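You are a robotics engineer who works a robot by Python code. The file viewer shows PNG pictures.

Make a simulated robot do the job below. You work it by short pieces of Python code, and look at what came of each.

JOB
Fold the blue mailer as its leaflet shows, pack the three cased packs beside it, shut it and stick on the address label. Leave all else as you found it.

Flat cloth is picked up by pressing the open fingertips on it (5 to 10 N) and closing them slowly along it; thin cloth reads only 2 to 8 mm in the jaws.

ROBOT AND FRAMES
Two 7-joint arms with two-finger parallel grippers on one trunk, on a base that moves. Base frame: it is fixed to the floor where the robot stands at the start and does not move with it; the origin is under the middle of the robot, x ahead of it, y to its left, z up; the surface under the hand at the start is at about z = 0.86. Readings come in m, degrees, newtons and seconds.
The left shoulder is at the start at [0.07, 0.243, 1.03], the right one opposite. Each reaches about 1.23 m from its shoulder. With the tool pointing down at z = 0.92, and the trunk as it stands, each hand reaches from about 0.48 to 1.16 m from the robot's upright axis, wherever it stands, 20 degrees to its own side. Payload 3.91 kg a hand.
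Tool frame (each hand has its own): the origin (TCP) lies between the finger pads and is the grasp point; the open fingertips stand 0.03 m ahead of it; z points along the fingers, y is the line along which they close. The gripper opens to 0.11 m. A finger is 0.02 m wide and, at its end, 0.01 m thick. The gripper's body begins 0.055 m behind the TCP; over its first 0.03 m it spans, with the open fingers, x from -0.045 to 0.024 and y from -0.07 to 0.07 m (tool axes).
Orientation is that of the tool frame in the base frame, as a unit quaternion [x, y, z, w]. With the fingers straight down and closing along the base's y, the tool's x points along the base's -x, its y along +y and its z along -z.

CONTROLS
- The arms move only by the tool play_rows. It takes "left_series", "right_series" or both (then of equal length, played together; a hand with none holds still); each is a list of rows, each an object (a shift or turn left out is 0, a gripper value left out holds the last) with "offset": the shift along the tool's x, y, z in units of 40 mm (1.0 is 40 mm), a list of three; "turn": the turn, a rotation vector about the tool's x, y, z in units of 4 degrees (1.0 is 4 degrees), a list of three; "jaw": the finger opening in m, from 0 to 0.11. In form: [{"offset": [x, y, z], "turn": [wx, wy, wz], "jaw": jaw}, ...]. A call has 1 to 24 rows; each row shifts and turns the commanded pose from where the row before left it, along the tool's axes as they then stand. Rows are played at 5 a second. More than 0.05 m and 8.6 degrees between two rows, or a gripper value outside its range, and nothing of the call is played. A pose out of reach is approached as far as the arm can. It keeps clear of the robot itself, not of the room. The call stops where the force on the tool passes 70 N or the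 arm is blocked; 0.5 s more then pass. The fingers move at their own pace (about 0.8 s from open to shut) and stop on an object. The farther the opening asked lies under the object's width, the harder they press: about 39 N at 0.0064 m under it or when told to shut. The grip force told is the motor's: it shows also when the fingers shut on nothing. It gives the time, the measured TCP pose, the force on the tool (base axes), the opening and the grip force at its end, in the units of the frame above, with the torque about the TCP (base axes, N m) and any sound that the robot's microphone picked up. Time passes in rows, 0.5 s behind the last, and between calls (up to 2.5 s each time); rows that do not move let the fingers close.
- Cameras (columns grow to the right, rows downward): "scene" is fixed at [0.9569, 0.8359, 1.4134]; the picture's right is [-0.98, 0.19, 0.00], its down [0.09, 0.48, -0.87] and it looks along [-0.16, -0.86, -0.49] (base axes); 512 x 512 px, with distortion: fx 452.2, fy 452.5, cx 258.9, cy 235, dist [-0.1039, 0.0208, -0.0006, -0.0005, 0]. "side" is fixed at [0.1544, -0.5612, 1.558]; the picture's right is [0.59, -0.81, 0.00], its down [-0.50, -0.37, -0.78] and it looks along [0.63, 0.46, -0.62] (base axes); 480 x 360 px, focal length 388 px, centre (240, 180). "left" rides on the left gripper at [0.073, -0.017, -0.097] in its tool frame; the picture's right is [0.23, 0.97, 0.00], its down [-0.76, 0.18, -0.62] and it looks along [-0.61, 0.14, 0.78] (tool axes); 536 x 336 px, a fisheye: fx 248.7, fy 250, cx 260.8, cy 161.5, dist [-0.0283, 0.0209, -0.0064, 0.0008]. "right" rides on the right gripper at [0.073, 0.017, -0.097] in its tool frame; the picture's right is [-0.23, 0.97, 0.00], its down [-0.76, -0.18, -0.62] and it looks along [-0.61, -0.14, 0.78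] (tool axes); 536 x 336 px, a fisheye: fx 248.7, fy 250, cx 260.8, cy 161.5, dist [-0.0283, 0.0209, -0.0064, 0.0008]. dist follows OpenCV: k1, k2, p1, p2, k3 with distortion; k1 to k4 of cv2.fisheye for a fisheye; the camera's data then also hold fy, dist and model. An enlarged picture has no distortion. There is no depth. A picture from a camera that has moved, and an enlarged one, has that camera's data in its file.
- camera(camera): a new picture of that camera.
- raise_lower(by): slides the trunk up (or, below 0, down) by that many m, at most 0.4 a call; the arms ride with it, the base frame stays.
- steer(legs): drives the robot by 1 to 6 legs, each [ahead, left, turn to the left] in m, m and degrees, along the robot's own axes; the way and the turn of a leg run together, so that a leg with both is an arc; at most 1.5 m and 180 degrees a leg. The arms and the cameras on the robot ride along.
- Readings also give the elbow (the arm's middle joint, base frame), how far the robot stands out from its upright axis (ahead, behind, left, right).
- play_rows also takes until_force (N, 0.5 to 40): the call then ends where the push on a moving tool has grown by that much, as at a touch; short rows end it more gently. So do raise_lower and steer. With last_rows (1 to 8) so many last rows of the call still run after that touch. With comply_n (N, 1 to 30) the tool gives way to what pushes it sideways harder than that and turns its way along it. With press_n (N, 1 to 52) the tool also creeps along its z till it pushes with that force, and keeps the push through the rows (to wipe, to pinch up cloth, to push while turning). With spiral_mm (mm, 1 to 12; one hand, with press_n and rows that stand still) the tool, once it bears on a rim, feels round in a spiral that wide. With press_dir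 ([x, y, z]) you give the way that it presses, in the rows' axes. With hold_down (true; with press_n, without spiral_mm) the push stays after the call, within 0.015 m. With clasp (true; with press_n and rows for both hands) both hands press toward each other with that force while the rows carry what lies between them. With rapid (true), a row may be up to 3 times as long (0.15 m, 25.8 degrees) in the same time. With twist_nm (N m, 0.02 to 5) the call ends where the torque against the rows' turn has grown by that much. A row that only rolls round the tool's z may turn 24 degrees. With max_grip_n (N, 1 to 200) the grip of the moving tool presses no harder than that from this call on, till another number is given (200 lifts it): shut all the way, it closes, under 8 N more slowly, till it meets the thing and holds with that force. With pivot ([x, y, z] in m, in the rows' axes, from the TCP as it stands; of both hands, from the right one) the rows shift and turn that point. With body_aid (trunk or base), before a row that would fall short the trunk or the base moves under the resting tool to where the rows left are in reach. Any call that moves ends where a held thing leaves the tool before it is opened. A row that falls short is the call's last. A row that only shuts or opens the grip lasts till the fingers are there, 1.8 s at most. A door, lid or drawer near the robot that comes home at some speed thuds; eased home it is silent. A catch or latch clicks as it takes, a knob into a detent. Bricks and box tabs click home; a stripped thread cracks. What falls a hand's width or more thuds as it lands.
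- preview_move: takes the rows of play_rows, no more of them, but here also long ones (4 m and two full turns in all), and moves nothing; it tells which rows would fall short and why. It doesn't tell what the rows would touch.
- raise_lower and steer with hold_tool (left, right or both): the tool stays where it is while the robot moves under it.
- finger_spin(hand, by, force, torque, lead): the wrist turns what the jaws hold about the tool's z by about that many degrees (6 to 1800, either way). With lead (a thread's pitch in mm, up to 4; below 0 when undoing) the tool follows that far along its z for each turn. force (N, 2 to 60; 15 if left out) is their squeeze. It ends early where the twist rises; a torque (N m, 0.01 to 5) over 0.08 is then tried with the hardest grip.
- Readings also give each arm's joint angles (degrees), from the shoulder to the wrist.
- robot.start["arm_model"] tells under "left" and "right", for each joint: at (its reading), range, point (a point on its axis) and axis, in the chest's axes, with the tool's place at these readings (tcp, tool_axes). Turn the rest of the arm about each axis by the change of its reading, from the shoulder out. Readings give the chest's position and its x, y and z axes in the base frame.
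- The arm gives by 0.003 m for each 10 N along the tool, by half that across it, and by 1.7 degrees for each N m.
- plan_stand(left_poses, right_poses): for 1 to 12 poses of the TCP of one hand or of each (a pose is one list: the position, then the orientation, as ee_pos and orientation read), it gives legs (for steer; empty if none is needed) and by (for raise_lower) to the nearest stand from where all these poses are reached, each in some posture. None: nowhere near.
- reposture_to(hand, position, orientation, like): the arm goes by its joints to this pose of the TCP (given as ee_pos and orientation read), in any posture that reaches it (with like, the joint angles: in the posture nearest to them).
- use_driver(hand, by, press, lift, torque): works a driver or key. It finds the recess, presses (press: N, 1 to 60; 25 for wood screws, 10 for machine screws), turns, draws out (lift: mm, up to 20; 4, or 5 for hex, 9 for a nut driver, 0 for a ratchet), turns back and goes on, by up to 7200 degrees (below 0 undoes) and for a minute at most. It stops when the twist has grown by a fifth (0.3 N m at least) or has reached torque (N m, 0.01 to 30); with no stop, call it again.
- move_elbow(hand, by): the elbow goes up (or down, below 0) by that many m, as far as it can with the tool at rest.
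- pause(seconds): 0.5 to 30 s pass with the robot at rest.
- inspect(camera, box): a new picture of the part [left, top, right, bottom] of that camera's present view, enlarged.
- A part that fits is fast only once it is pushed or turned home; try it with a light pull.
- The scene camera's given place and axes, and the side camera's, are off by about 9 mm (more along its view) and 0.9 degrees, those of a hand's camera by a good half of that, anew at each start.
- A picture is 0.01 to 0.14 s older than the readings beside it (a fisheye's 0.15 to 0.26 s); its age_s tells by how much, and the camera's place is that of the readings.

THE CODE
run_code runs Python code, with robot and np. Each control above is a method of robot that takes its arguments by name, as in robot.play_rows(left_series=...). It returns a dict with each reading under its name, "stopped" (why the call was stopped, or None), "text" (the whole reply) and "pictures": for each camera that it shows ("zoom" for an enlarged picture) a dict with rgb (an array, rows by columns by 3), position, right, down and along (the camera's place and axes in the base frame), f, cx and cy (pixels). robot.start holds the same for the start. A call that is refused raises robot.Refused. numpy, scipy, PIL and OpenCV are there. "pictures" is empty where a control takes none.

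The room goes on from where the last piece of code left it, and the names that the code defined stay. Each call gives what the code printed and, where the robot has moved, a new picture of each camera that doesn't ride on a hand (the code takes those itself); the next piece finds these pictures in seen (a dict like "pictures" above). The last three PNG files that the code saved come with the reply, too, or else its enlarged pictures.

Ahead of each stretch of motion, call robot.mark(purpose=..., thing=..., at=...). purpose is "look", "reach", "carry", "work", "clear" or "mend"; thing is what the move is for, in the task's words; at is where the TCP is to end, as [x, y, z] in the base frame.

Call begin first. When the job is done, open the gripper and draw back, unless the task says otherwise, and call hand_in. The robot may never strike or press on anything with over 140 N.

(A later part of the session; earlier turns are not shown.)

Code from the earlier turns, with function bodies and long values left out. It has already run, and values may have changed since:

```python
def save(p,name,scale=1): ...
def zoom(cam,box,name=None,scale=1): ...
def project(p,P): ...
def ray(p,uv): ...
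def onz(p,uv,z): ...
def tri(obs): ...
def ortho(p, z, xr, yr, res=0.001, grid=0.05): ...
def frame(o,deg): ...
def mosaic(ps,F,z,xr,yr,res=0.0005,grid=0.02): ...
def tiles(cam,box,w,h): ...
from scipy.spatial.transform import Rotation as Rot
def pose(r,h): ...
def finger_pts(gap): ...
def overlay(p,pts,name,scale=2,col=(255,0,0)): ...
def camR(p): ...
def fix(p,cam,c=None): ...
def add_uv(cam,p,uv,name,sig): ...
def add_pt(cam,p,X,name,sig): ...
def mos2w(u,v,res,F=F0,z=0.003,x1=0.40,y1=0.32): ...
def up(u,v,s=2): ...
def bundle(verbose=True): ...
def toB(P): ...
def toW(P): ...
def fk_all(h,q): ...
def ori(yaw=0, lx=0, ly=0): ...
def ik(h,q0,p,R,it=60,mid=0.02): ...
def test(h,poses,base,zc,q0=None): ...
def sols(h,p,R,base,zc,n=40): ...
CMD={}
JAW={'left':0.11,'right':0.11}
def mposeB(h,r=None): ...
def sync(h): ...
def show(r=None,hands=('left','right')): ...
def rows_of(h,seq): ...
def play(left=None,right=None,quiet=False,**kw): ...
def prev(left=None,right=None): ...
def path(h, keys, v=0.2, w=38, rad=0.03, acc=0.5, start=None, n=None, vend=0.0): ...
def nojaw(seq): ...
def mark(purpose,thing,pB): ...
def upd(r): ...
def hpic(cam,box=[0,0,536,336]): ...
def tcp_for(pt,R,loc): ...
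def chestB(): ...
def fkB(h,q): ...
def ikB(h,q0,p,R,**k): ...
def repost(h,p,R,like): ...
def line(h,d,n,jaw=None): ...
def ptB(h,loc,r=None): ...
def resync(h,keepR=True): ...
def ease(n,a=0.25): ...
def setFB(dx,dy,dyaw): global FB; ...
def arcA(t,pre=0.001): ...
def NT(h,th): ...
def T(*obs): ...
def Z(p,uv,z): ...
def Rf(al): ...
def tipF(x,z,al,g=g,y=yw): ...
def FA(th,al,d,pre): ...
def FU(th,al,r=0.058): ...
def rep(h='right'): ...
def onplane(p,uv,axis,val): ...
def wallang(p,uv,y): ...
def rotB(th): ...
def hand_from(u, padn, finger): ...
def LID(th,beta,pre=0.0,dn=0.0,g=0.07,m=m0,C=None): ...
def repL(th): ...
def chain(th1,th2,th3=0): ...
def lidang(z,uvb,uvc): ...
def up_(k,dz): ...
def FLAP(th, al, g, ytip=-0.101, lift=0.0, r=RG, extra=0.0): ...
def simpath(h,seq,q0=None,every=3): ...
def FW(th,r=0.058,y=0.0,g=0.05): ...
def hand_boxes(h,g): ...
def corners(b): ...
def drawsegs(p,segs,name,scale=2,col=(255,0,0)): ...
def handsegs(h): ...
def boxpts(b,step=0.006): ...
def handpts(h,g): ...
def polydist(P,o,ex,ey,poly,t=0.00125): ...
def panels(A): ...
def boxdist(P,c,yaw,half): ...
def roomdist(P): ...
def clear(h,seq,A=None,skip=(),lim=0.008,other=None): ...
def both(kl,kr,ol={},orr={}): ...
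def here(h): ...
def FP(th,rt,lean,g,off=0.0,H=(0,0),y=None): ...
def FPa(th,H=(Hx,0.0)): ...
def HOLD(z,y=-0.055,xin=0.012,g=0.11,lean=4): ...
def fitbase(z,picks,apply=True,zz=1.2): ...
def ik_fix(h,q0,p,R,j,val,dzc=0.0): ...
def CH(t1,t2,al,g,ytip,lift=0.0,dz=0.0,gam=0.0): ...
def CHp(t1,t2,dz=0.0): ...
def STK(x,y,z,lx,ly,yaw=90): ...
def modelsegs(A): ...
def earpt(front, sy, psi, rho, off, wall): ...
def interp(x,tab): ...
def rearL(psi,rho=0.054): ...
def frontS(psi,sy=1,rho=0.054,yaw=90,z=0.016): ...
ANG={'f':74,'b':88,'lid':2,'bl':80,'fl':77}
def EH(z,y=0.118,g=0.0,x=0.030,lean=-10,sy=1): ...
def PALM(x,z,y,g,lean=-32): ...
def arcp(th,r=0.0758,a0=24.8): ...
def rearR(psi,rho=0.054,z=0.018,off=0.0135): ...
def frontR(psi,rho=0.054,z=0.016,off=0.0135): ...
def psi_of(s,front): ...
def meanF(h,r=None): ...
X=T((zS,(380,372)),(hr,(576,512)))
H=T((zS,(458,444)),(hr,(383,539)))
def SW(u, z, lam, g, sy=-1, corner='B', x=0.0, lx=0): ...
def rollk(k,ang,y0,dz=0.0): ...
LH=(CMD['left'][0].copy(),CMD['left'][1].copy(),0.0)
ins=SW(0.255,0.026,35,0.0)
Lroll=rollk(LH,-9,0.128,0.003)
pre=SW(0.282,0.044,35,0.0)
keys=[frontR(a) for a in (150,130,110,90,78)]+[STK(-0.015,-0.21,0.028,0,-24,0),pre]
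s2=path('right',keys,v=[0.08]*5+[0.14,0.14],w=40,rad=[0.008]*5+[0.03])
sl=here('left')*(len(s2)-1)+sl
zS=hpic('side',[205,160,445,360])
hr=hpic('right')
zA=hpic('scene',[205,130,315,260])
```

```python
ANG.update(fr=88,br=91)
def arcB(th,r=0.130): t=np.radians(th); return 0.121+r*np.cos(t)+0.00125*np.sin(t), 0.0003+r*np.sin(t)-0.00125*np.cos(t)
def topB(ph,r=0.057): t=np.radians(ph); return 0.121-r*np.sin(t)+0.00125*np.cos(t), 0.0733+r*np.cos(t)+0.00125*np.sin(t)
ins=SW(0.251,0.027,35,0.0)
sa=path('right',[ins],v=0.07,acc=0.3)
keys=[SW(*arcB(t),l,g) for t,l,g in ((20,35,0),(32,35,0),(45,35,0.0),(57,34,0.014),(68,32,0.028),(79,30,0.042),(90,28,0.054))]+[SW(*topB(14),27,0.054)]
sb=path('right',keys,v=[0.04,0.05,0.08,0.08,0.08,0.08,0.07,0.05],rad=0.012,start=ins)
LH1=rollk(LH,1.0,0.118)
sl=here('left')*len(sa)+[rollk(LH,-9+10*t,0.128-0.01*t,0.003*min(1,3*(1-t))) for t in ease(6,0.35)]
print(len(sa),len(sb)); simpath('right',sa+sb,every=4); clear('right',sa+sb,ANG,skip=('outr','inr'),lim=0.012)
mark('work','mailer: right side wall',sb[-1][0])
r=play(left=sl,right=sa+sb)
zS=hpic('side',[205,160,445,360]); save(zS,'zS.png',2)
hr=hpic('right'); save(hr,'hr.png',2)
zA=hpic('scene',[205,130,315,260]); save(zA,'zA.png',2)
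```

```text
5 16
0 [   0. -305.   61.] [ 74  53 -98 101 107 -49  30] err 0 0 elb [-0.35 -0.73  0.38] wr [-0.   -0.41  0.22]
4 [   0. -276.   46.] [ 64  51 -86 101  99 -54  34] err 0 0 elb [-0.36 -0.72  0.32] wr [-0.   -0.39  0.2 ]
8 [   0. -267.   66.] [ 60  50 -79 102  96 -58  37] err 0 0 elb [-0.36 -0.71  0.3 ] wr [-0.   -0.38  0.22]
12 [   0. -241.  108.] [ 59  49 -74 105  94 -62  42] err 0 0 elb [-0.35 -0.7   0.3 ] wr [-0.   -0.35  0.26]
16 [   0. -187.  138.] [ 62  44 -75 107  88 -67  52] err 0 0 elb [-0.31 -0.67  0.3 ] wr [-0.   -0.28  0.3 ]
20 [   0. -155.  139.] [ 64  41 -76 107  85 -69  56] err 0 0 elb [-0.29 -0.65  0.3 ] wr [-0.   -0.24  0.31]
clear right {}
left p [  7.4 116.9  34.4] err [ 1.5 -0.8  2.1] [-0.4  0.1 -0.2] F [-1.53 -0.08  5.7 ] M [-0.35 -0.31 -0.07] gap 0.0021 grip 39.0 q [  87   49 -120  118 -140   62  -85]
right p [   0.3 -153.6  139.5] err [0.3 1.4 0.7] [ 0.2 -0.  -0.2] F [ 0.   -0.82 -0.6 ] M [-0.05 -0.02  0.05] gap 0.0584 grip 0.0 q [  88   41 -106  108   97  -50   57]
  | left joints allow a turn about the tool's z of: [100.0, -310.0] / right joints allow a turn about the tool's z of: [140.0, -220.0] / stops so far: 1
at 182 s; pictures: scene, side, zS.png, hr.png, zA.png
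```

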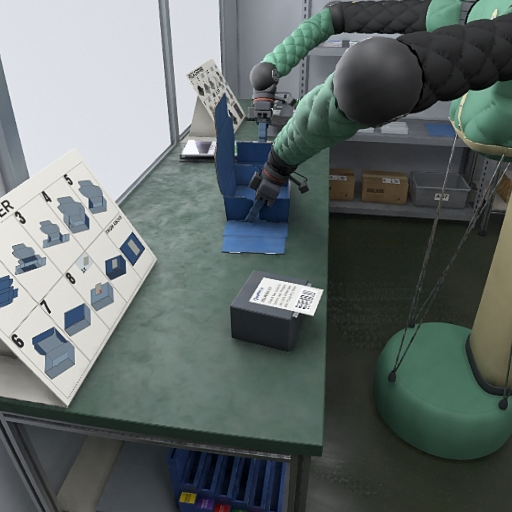

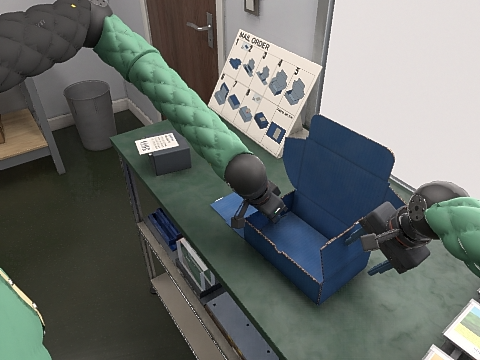

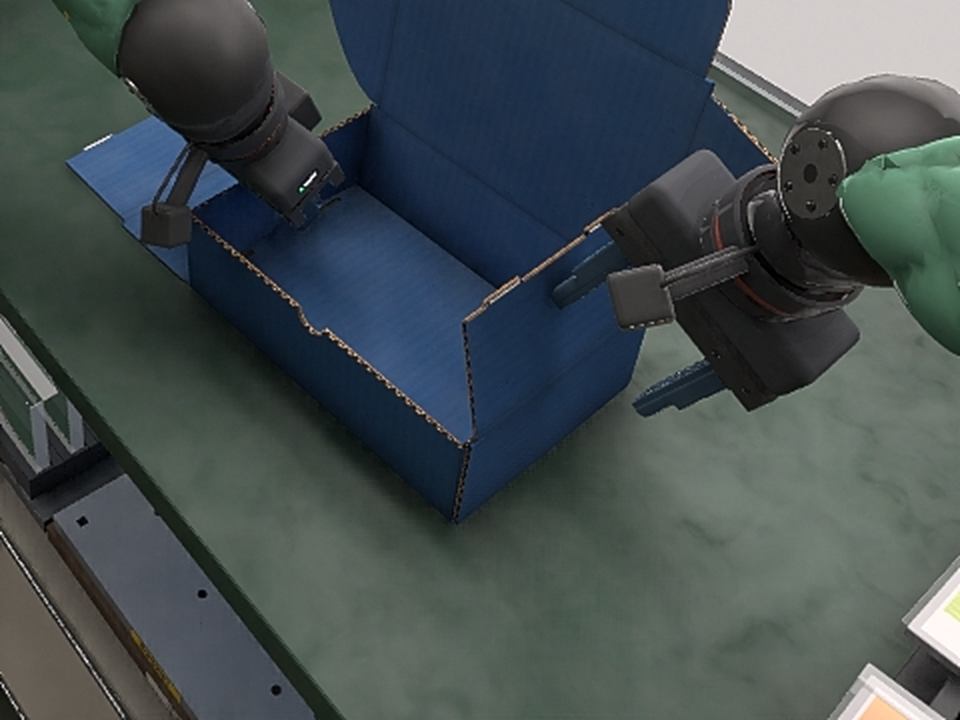

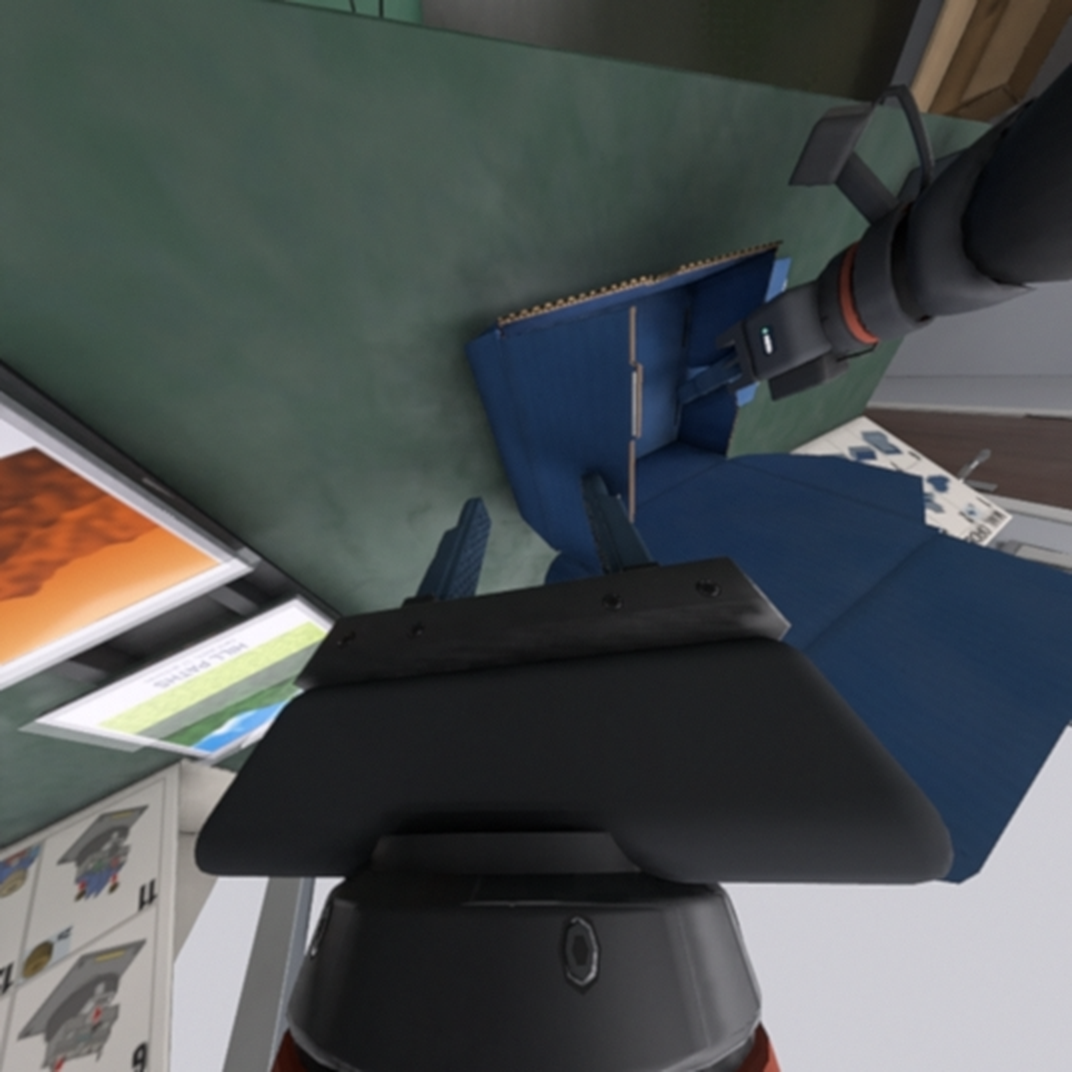

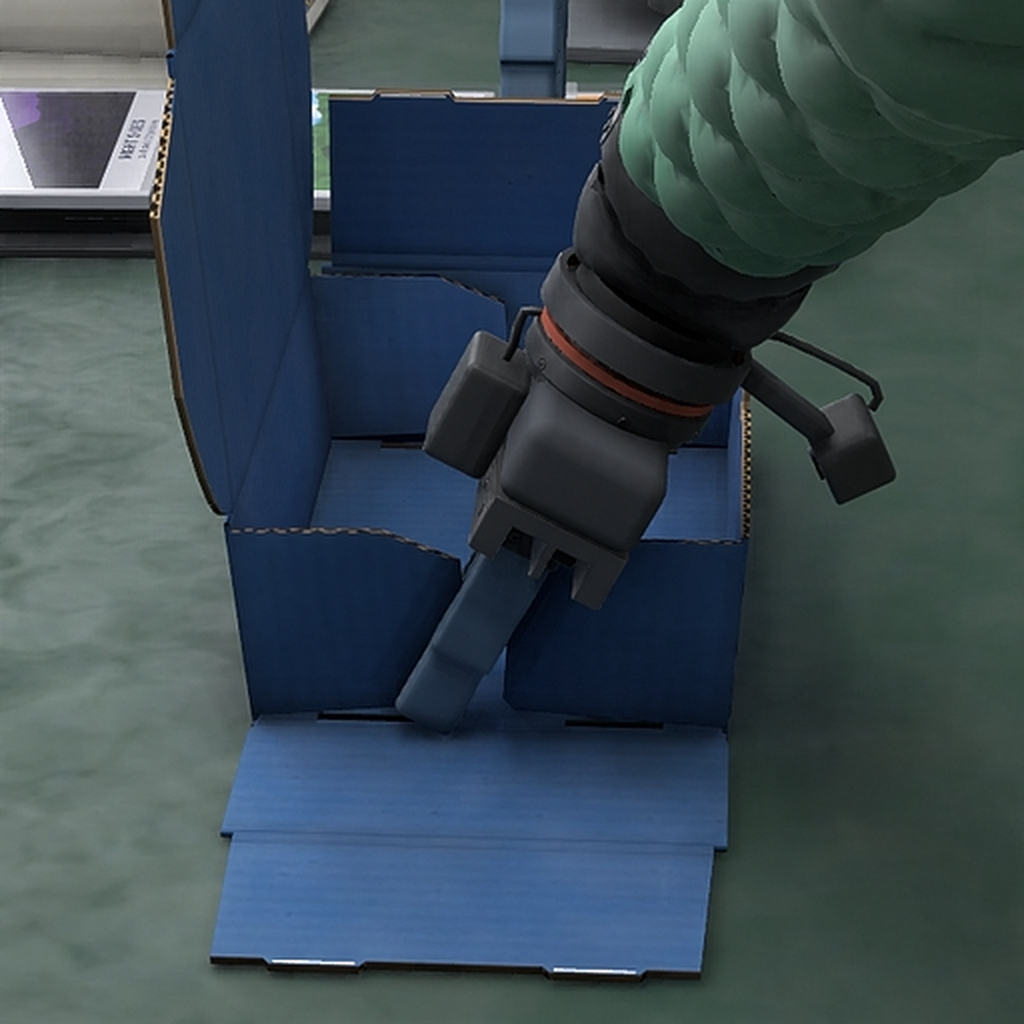

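```python
z1=hpic('side',[300,235,380,315]); save(z1,'z1.png',2)
h1=hpic('right',[220,70,400,230]); save(h1,'h1.png',2)
z2=hpic('scene',[222,140,282,200]); save(z2,'z2.png',2)
print(CMD['right'][0],JAW)
```

```text
[ 0.         -0.15501028  0.13884181] {'left': 0.0, 'right': 0.054}
at 182 s; pictures: z1.png, h1.png, z2.png
```

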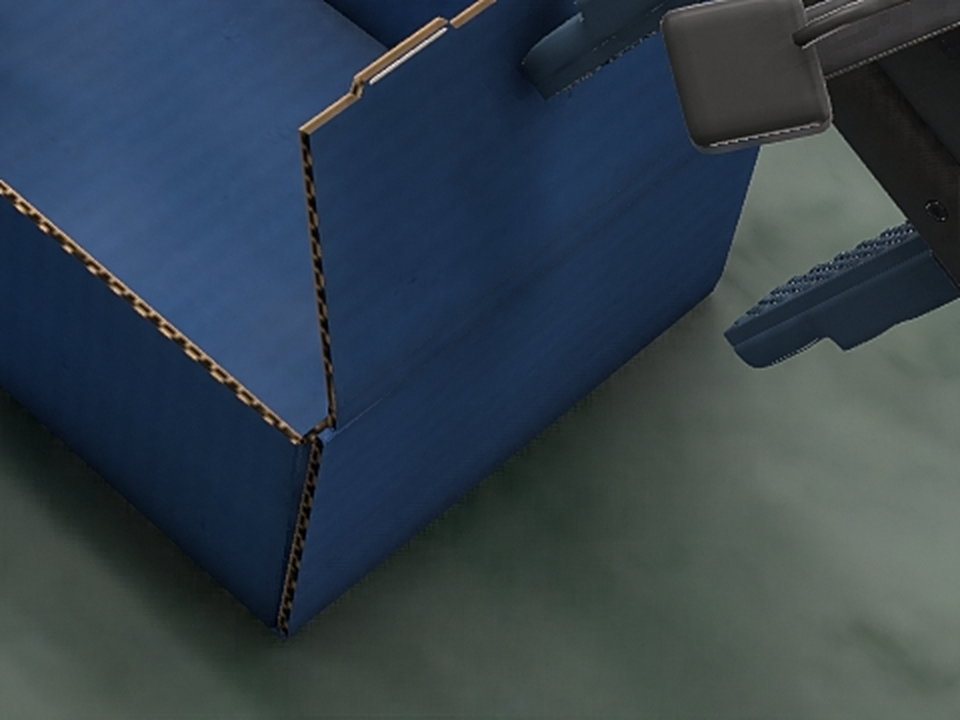

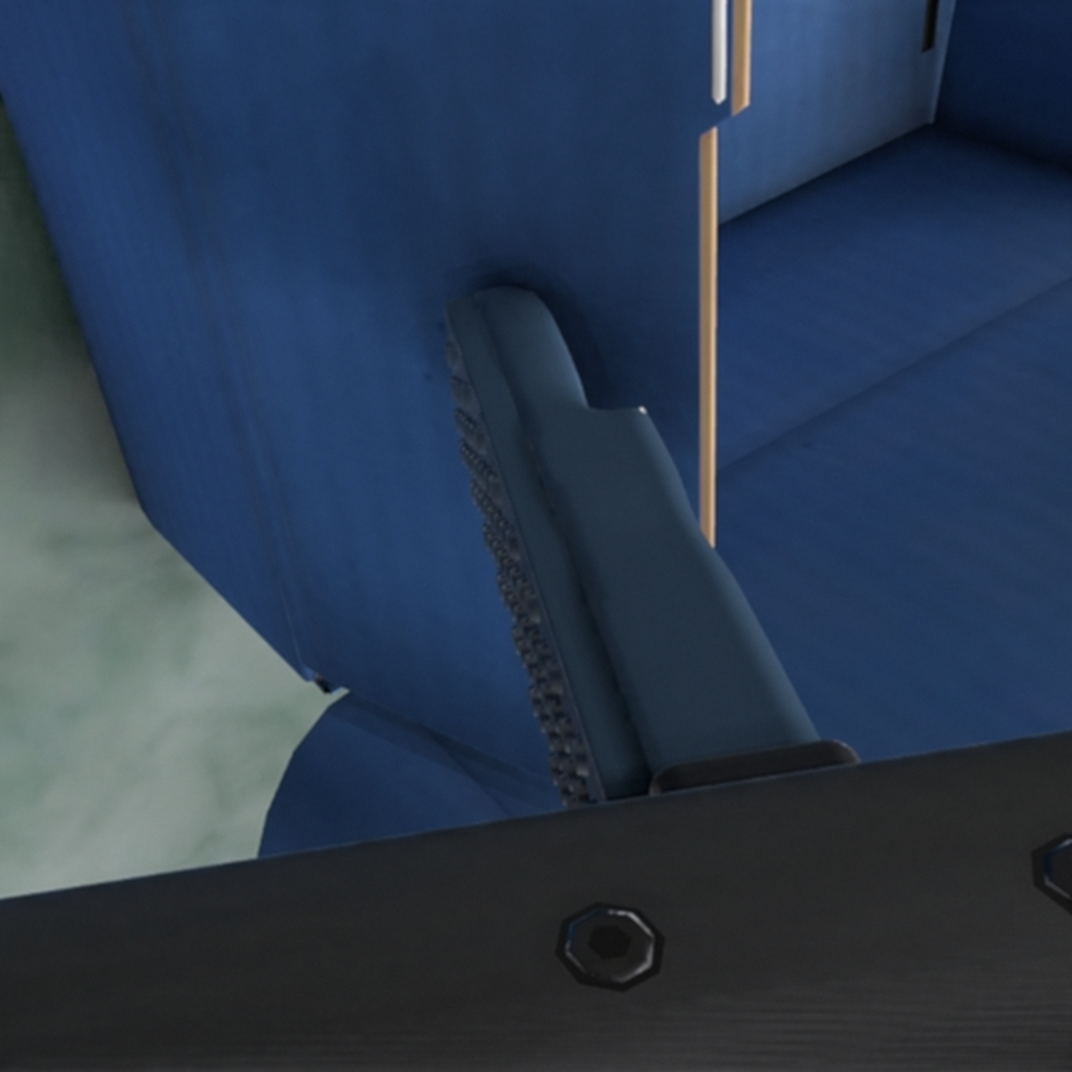

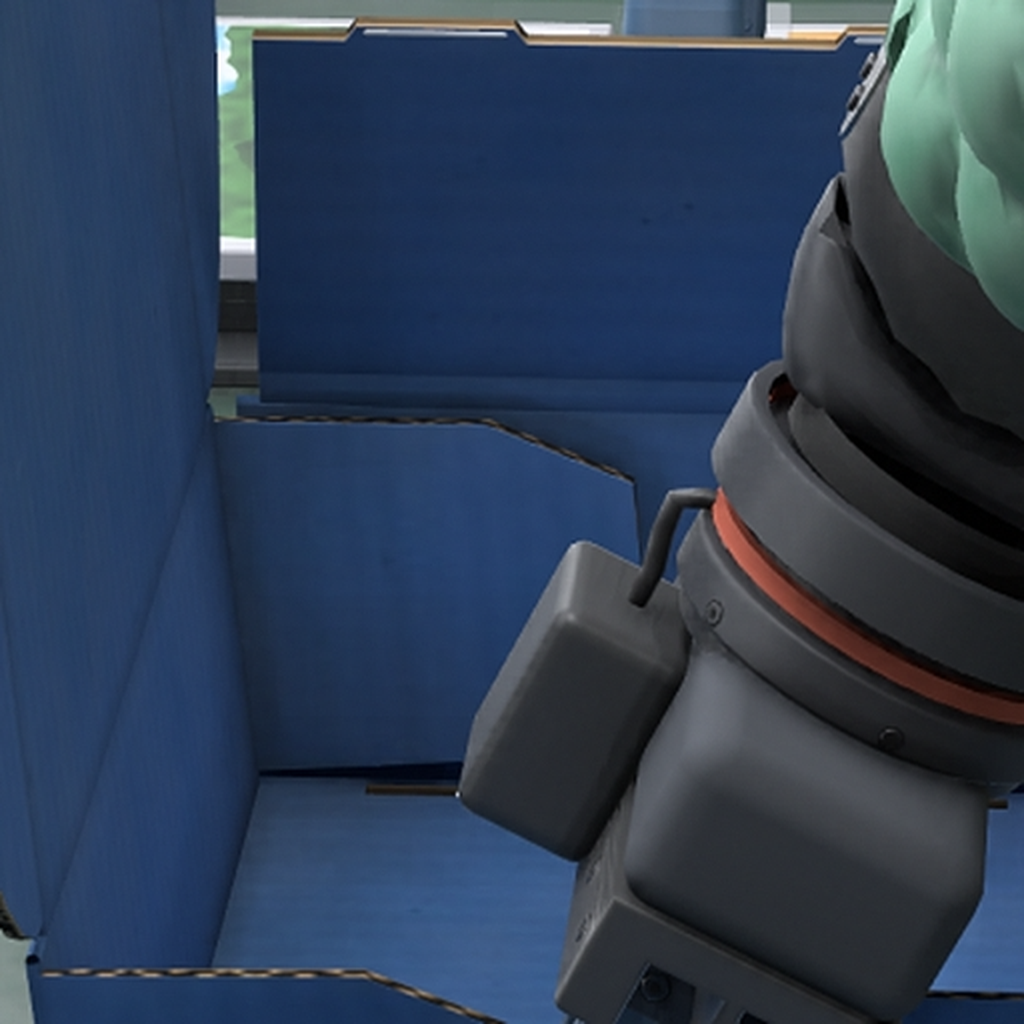

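```python
print('top near',T((z1,(316,440)),(hr,(496,335))),'front wall top',T((z1,(299,440)),(hr,(499,323))))
print('top far',T((z2,(238,400)),(h1,(306,675))))
print('tip near',T((z1,(305,132)),(hr,(632,308))))
print('bottom near',Z(z1,(284,632),1.0),'far',Z(z1,(714,293),1.0),Z(h1,(145,510),1.0),Z(hr,(468,347),1.0))
print('slot',Z(z2,(367,790),1.5))
print(np.round(ptB('right',[0,0.0392,0.03])*1000,1))
```

```text
top near (array([ -78.8, -119.8,   69.5]), array([1.5, 1.5])) front wall top (array([ -83.1, -117.8,   71.8]), array([0.9, 0.9]))
top far (array([  80.5, -121.9,   72.2]), array([0., 0.]))
tip near (array([-72.7, -97.3, 146.2]), array([0.5, 0.5]))
bottom near [ -79.1 -120.5    1. ] far [  77.8 -122.9    1. ] [  79.2 -122.5    1. ] [ -78.6 -120.1    1. ]
slot [  57.9 -112.3    1.5]
[   0.4 -105.   130.7]
at 182 s; pictures: none, as the robot has not moved
```

```python
def inP(ph,r): t=np.radians(ph); return 0.1142-r*np.sin(t)+0.00125*np.cos(t), 0.0733+r*np.cos(t)+0.00125*np.sin(t)
def jawsteps(seq,g0,step=0.0035):
    out=[]; g=g0
    for i,(p,R,j) in enumerate(seq):
        if j is not None and (abs(j-g)>=step and (abs(seq[-1][2]-j)>=step or abs(seq[-1][2]-j)<1e-6)): g=j; out.append((p,R,j))
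        else: out.append((p,R,None))
    return out
du=0.0007
def rollkeys(sy,du):
    K=[SW(topB(a)[0]+du,topB(a)[1],l,0.058,sy) for a,l in ((30,27),(48,26),(65,25))]
    for ph,r_,l in ((90,0.042,25),(105,0.043,22),(120,0.046,18),(138,0.051,11)):
        u,z=inP(ph,r_); g=min(0.058,(0.1235-u)/np.cos(np.radians(l))); K.append(SW(u+du,z,l,g,sy,'P'))
    return K
keys=rollkeys(-1,du); JAW['right']=0.058
seq=path('right',keys,v=0.05,rad=0.008)
seq=jawsteps(seq,0.058)
for p,R,j in seq: print(np.round((p+R@[0,0,0.03])*1000,1),j)
mark('work','mailer: right inner wall',seq[-1][0])
r=play(right=seq)
z1=hpic('side',[280,215,390,320]); save(z1,'z1.png',2)
hr=hpic('right'); save(hr,'hr.png',2)
z2=hpic('scene',[222,140,292,210]); save(z2,'z2.png',2)
```

```text
[   0.  -139.8  111.3] None
[   0.  -135.2  108.8] None
[   0.  -127.8  104.5] None
[   0.  -120.3   99. ] None
[   0.  -113.7   92.6] None
[   0.  -108.2   85.1] None
[   0.  -104.    76.7] None
[   0.  -100.6   68. ] None
[  0.  -98.6  58.7] None
[  0.  -98.9  48.8] 0.05392926917192094
[   0.  -100.2   39.5] 0.04998182401108974
[   0.  -101.6   33.8] None
[   0.  -102.    31.9] 0.04518476332365475
left p [  7.7 117.3  34.4] err [ 1.8 -0.4  2.1] [-0.6 -0.1 -0.2] F [2.42 1.03 9.2 ] M [-0.29 -1.05  0.07] gap 0.0021 grip 38.5 q [  87   49 -120  118 -140   62  -85]
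right p [   0.2 -105.2   62.1] err [0.2 2.5 0.7] [ 0.1  0.1 -0.2] F [0.34 0.71 2.6 ] M [0.15 0.02 0.01] gap 0.0453 grip 0.8 q [  89   29 -114  104   86  -56   70]
  | right joints allow a turn about the tool's z of: [100.0, -240.0] / stops so far: 1
at 185 s; pictures: scene, side, z1.png, hr.png, z2.png
```

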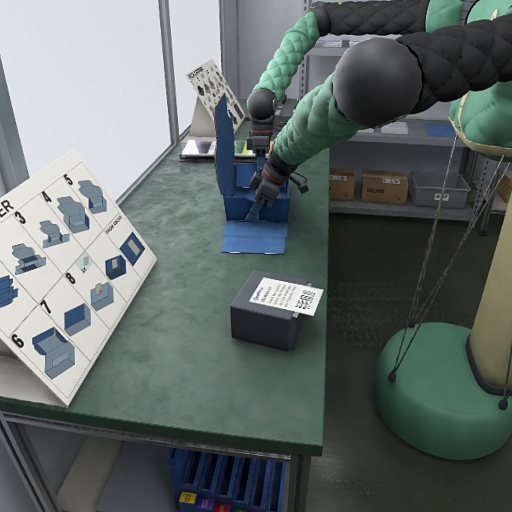

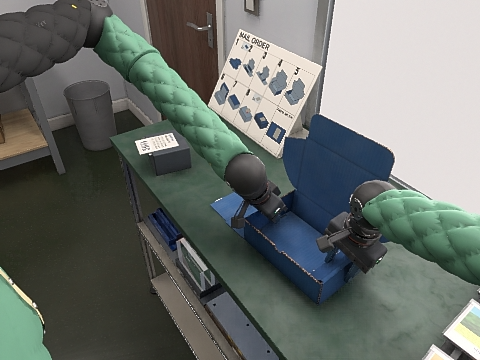

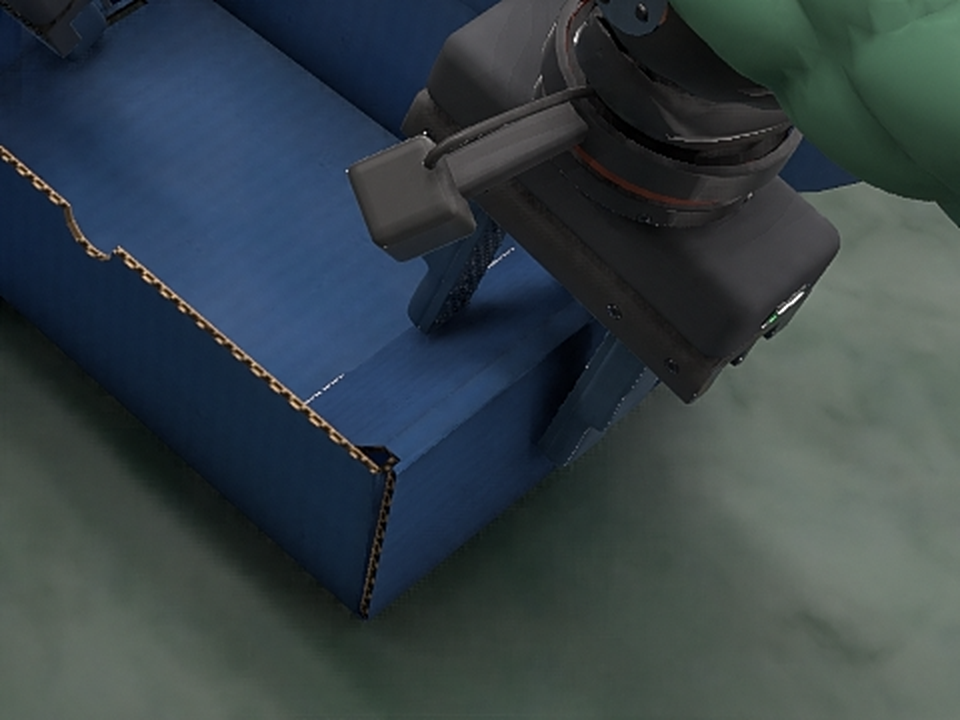

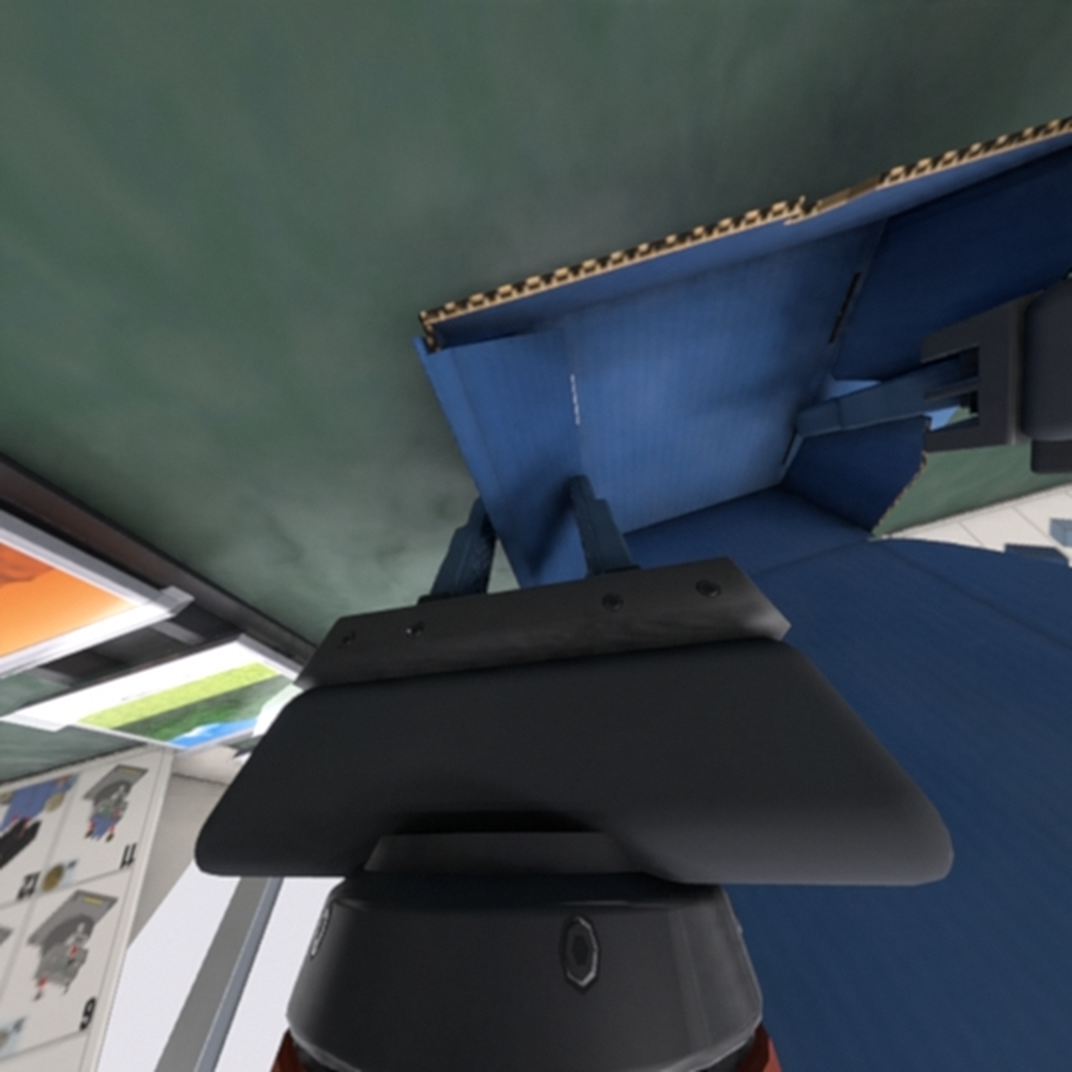

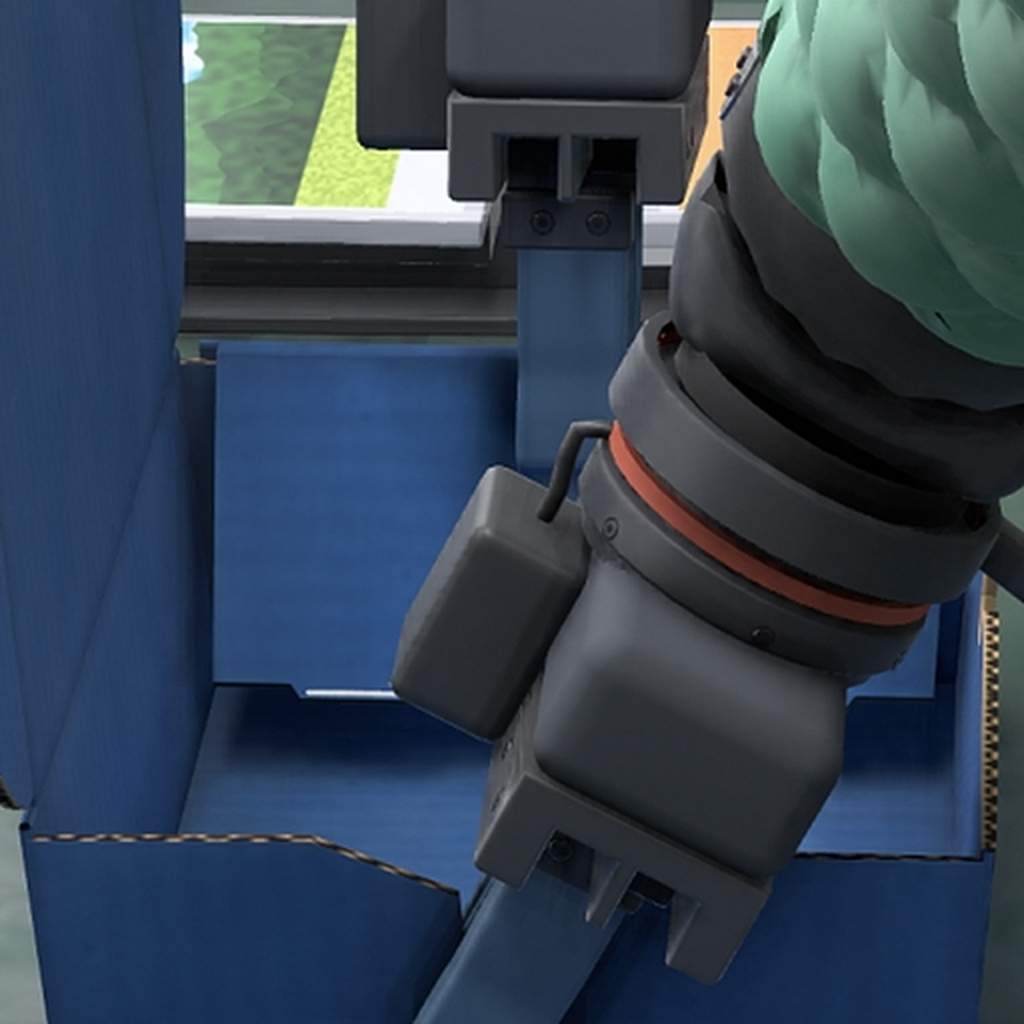

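```python
def closekeys(sy,du):
    K=[]
    for ph,r_,l in ((153,0.054,5),(166,0.056,1)):
        u,z=inP(ph,r_); g=(0.123-u)/np.cos(np.radians(l)); K.append(SW(u+du,z,l,g,sy,'P'))
    R=ori(0,0,0); K.append((tcp_for([0,sy*(0.1176+du),0.014],R,[0,0,0.03]),R,0.009))
    return K
keys=closekeys(-1,0.001)
seq=path('right',keys,v=0.018,w=15,rad=0.004,acc=0.3)
seq=jawsteps(seq,JAW['right']); seq+=[(seq[-1][0],seq[-1][1],0.005)]+[(seq[-1][0],seq[-1][1],None)]*2
for p,R,j in seq: print(np.round((p+R@[0,0,0.03])*1000,1),j)
mark('work','mailer: right inner wall',seq[-1][0])
r=play(right=seq); print(meanF('right'),meanF('left'))
z1=hpic('side',[280,215,390,320]); save(z1,'z1.png',2)
hr=hpic('right'); save(hr,'hr.png',2)
z2=hpic('scene',[222,140,292,210]); save(z2,'z2.png',2)
```

```text
[   0.  -102.7   30.8] None
[   0.  -104.6   27.8] 0.039521548060016204
[   0.  -107.    24.6] 0.034621881252371124
[   0.  -109.6   21.5] 0.028852021211691878
[   0.  -112.7   18.9] 0.02309437831006102
[   0.  -115.3   16.6] 0.016451385712901816
[   0.  -117.8   14.7] None
[   0.  -118.6   14. ] 0.009
[   0.  -118.6   14. ] 0.005
[   0.  -118.6   14. ] None
[   0.  -118.6   14. ] None
left p [  7.4 117.3  34.4] err [ 1.5 -0.4  2.1] [-0.5  0.  -0.2] F [0.11 1.99 8.4 ] M [-0.26 -1.33  0.07] gap 0.0021 grip 38.3 q [  88   48 -121  118 -140   62  -85]
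right p [   0.6 -116.5   49.8] err [0.6 2.1 5.8] [-0.1 -0.2  0. ] F [ 1.5   0.18 16.5 ] M [-0.    0.49  0.  ] gap 0.0097 grip 24.9 q [  91   25 -118  102   84  -63   74]
  | right joints allow a turn about the tool's z of: [100.0, -240.0] / heard: click, click / stops so far: 1
[-0.26  1.96 19.55] [0.85 3.11 9.4 ]
at 188 s; pictures: scene, side, z1.png, hr.png, z2.png
```

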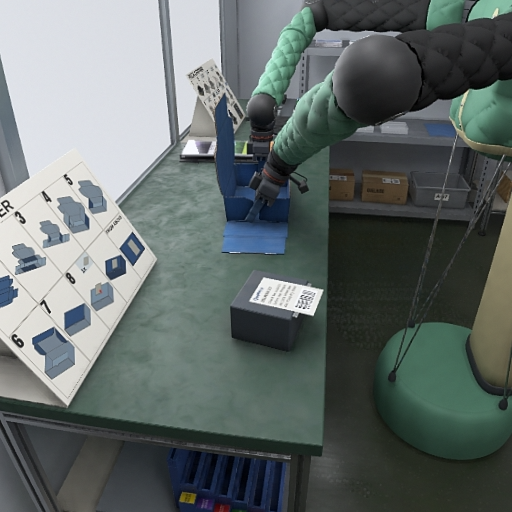

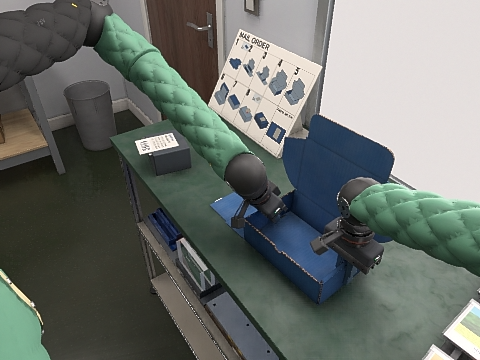

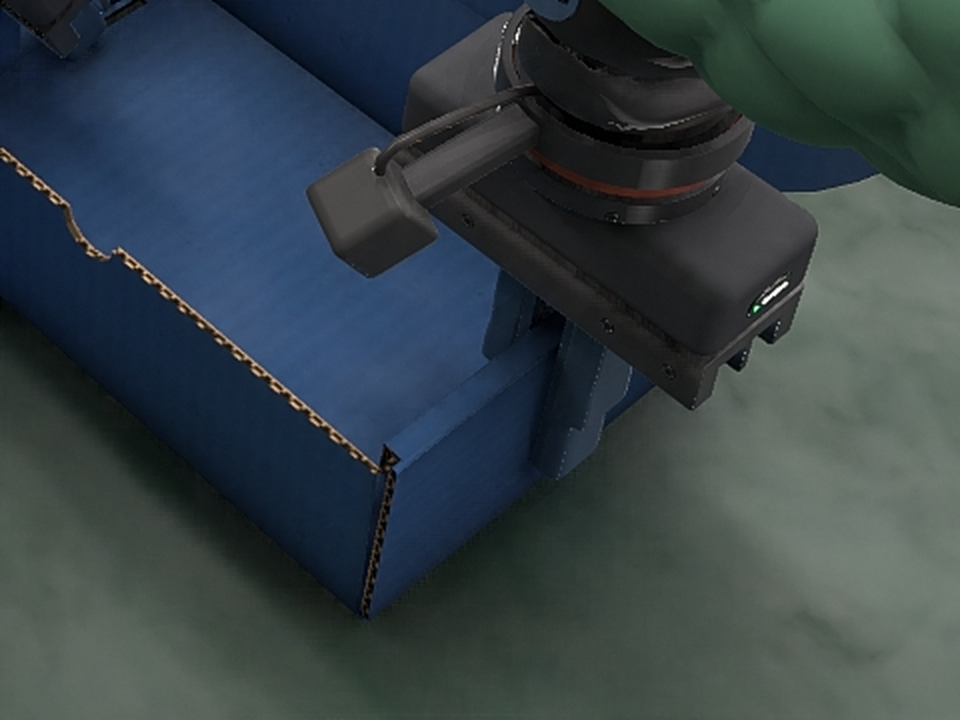

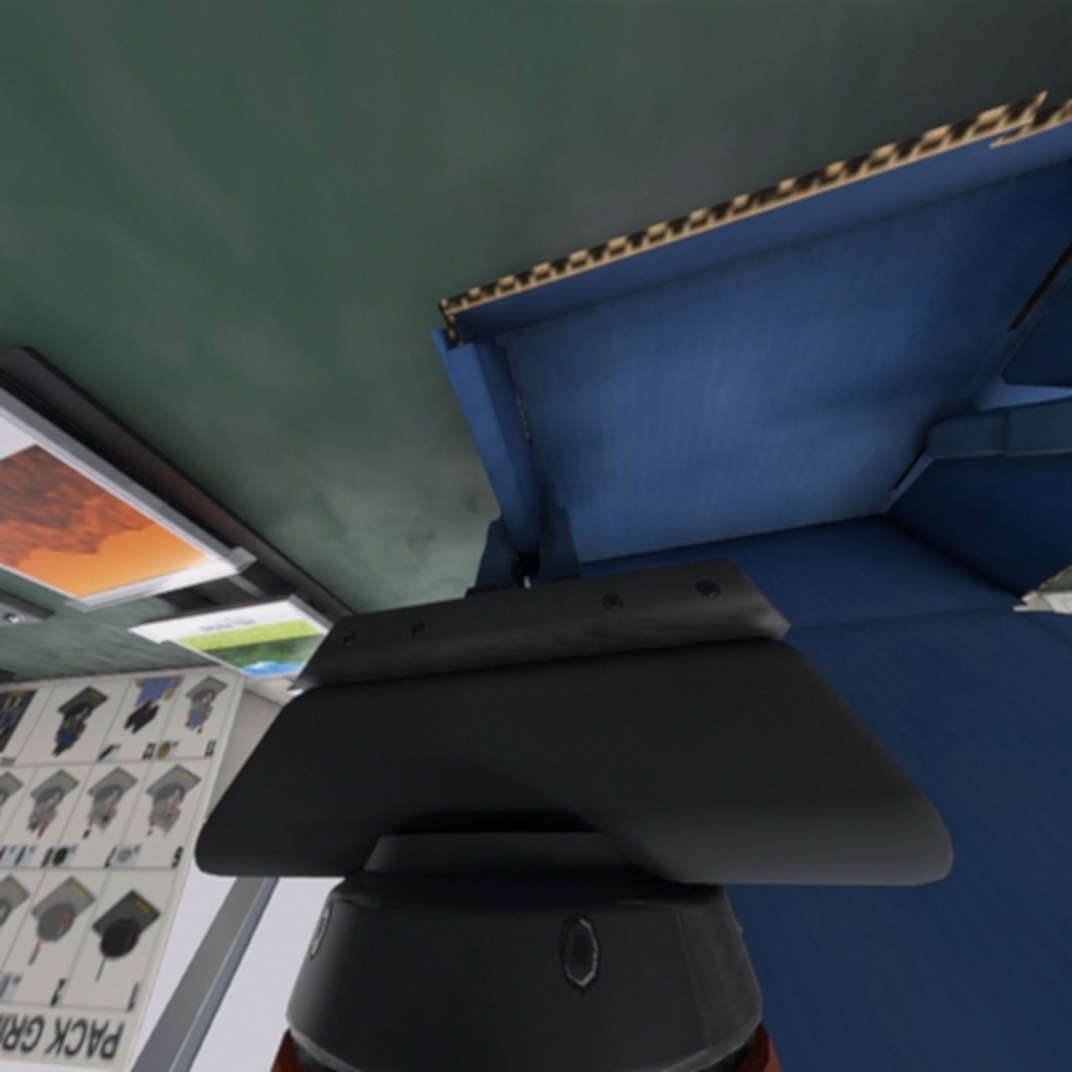

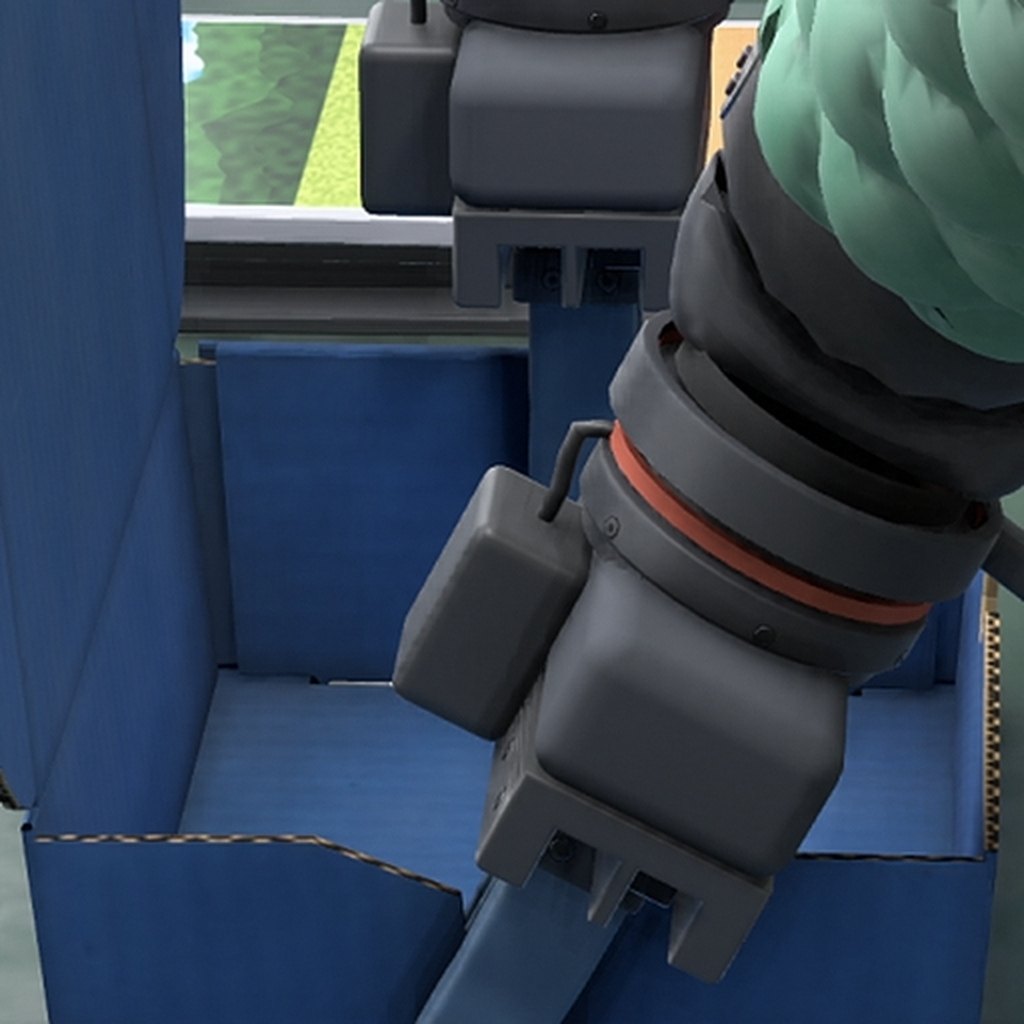

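```python
ANG.update(sr=90,ir=180,fr=90,br=90)
p,R=CMD['left']; pr,Rr=CMD['right']
k=EH(0.016,0.118,0.058,x=0.0125+0.004,lean=-25)
k=(p+[0,0,0.008],R,0.058)
sl=[(p,R,0.058)]*2+path('left',[k],v=0.04,acc=0.2,start=(p,R,0.058))
mark('clear','mailer: left ears',k[0])
r=play(left=sl,right=[(pr+[0,0.001,0.001],Rr,0.002)]+[(pr+[0,0.001,0.001],Rr,None)])
zA=hpic('scene',[205,150,315,260]); save(zA,'zA.png',2)
hl=hpic('left'); save(hl,'hl.png',2)
hr=hpic('right'); save(hr,'hr.png',2)
zS=hpic('side',[205,160,445,360])
```

```text
left p [  7.8 117.3  38.3] err [ 1.9 -0.4 -2. ] [-0.1  0.6  0.1] F [-0.07  0.29 -0.3 ] M [0.02 0.   0.  ] gap 0.0579 grip 0.1 q [  88   48 -121  118 -139   62  -86]
right p [   0.4 -117.3   50. ] err [0.4 0.3 5. ] [-0.4 -0.2  0. ] F [-2.08 -4.77 15.  ] M [-0.05 -0.23 -0.03] gap 0.0087 grip 39.0 q [  91   24 -118  102   84  -63   74]
  | left joints allow a turn about the tool's z of: [100.0, -310.0] / right joints allow a turn about the tool's z of: [100.0, -240.0] / stops so far: 1
at 190 s; pictures: scene, side, zA.png, hl.png, hr.png
```

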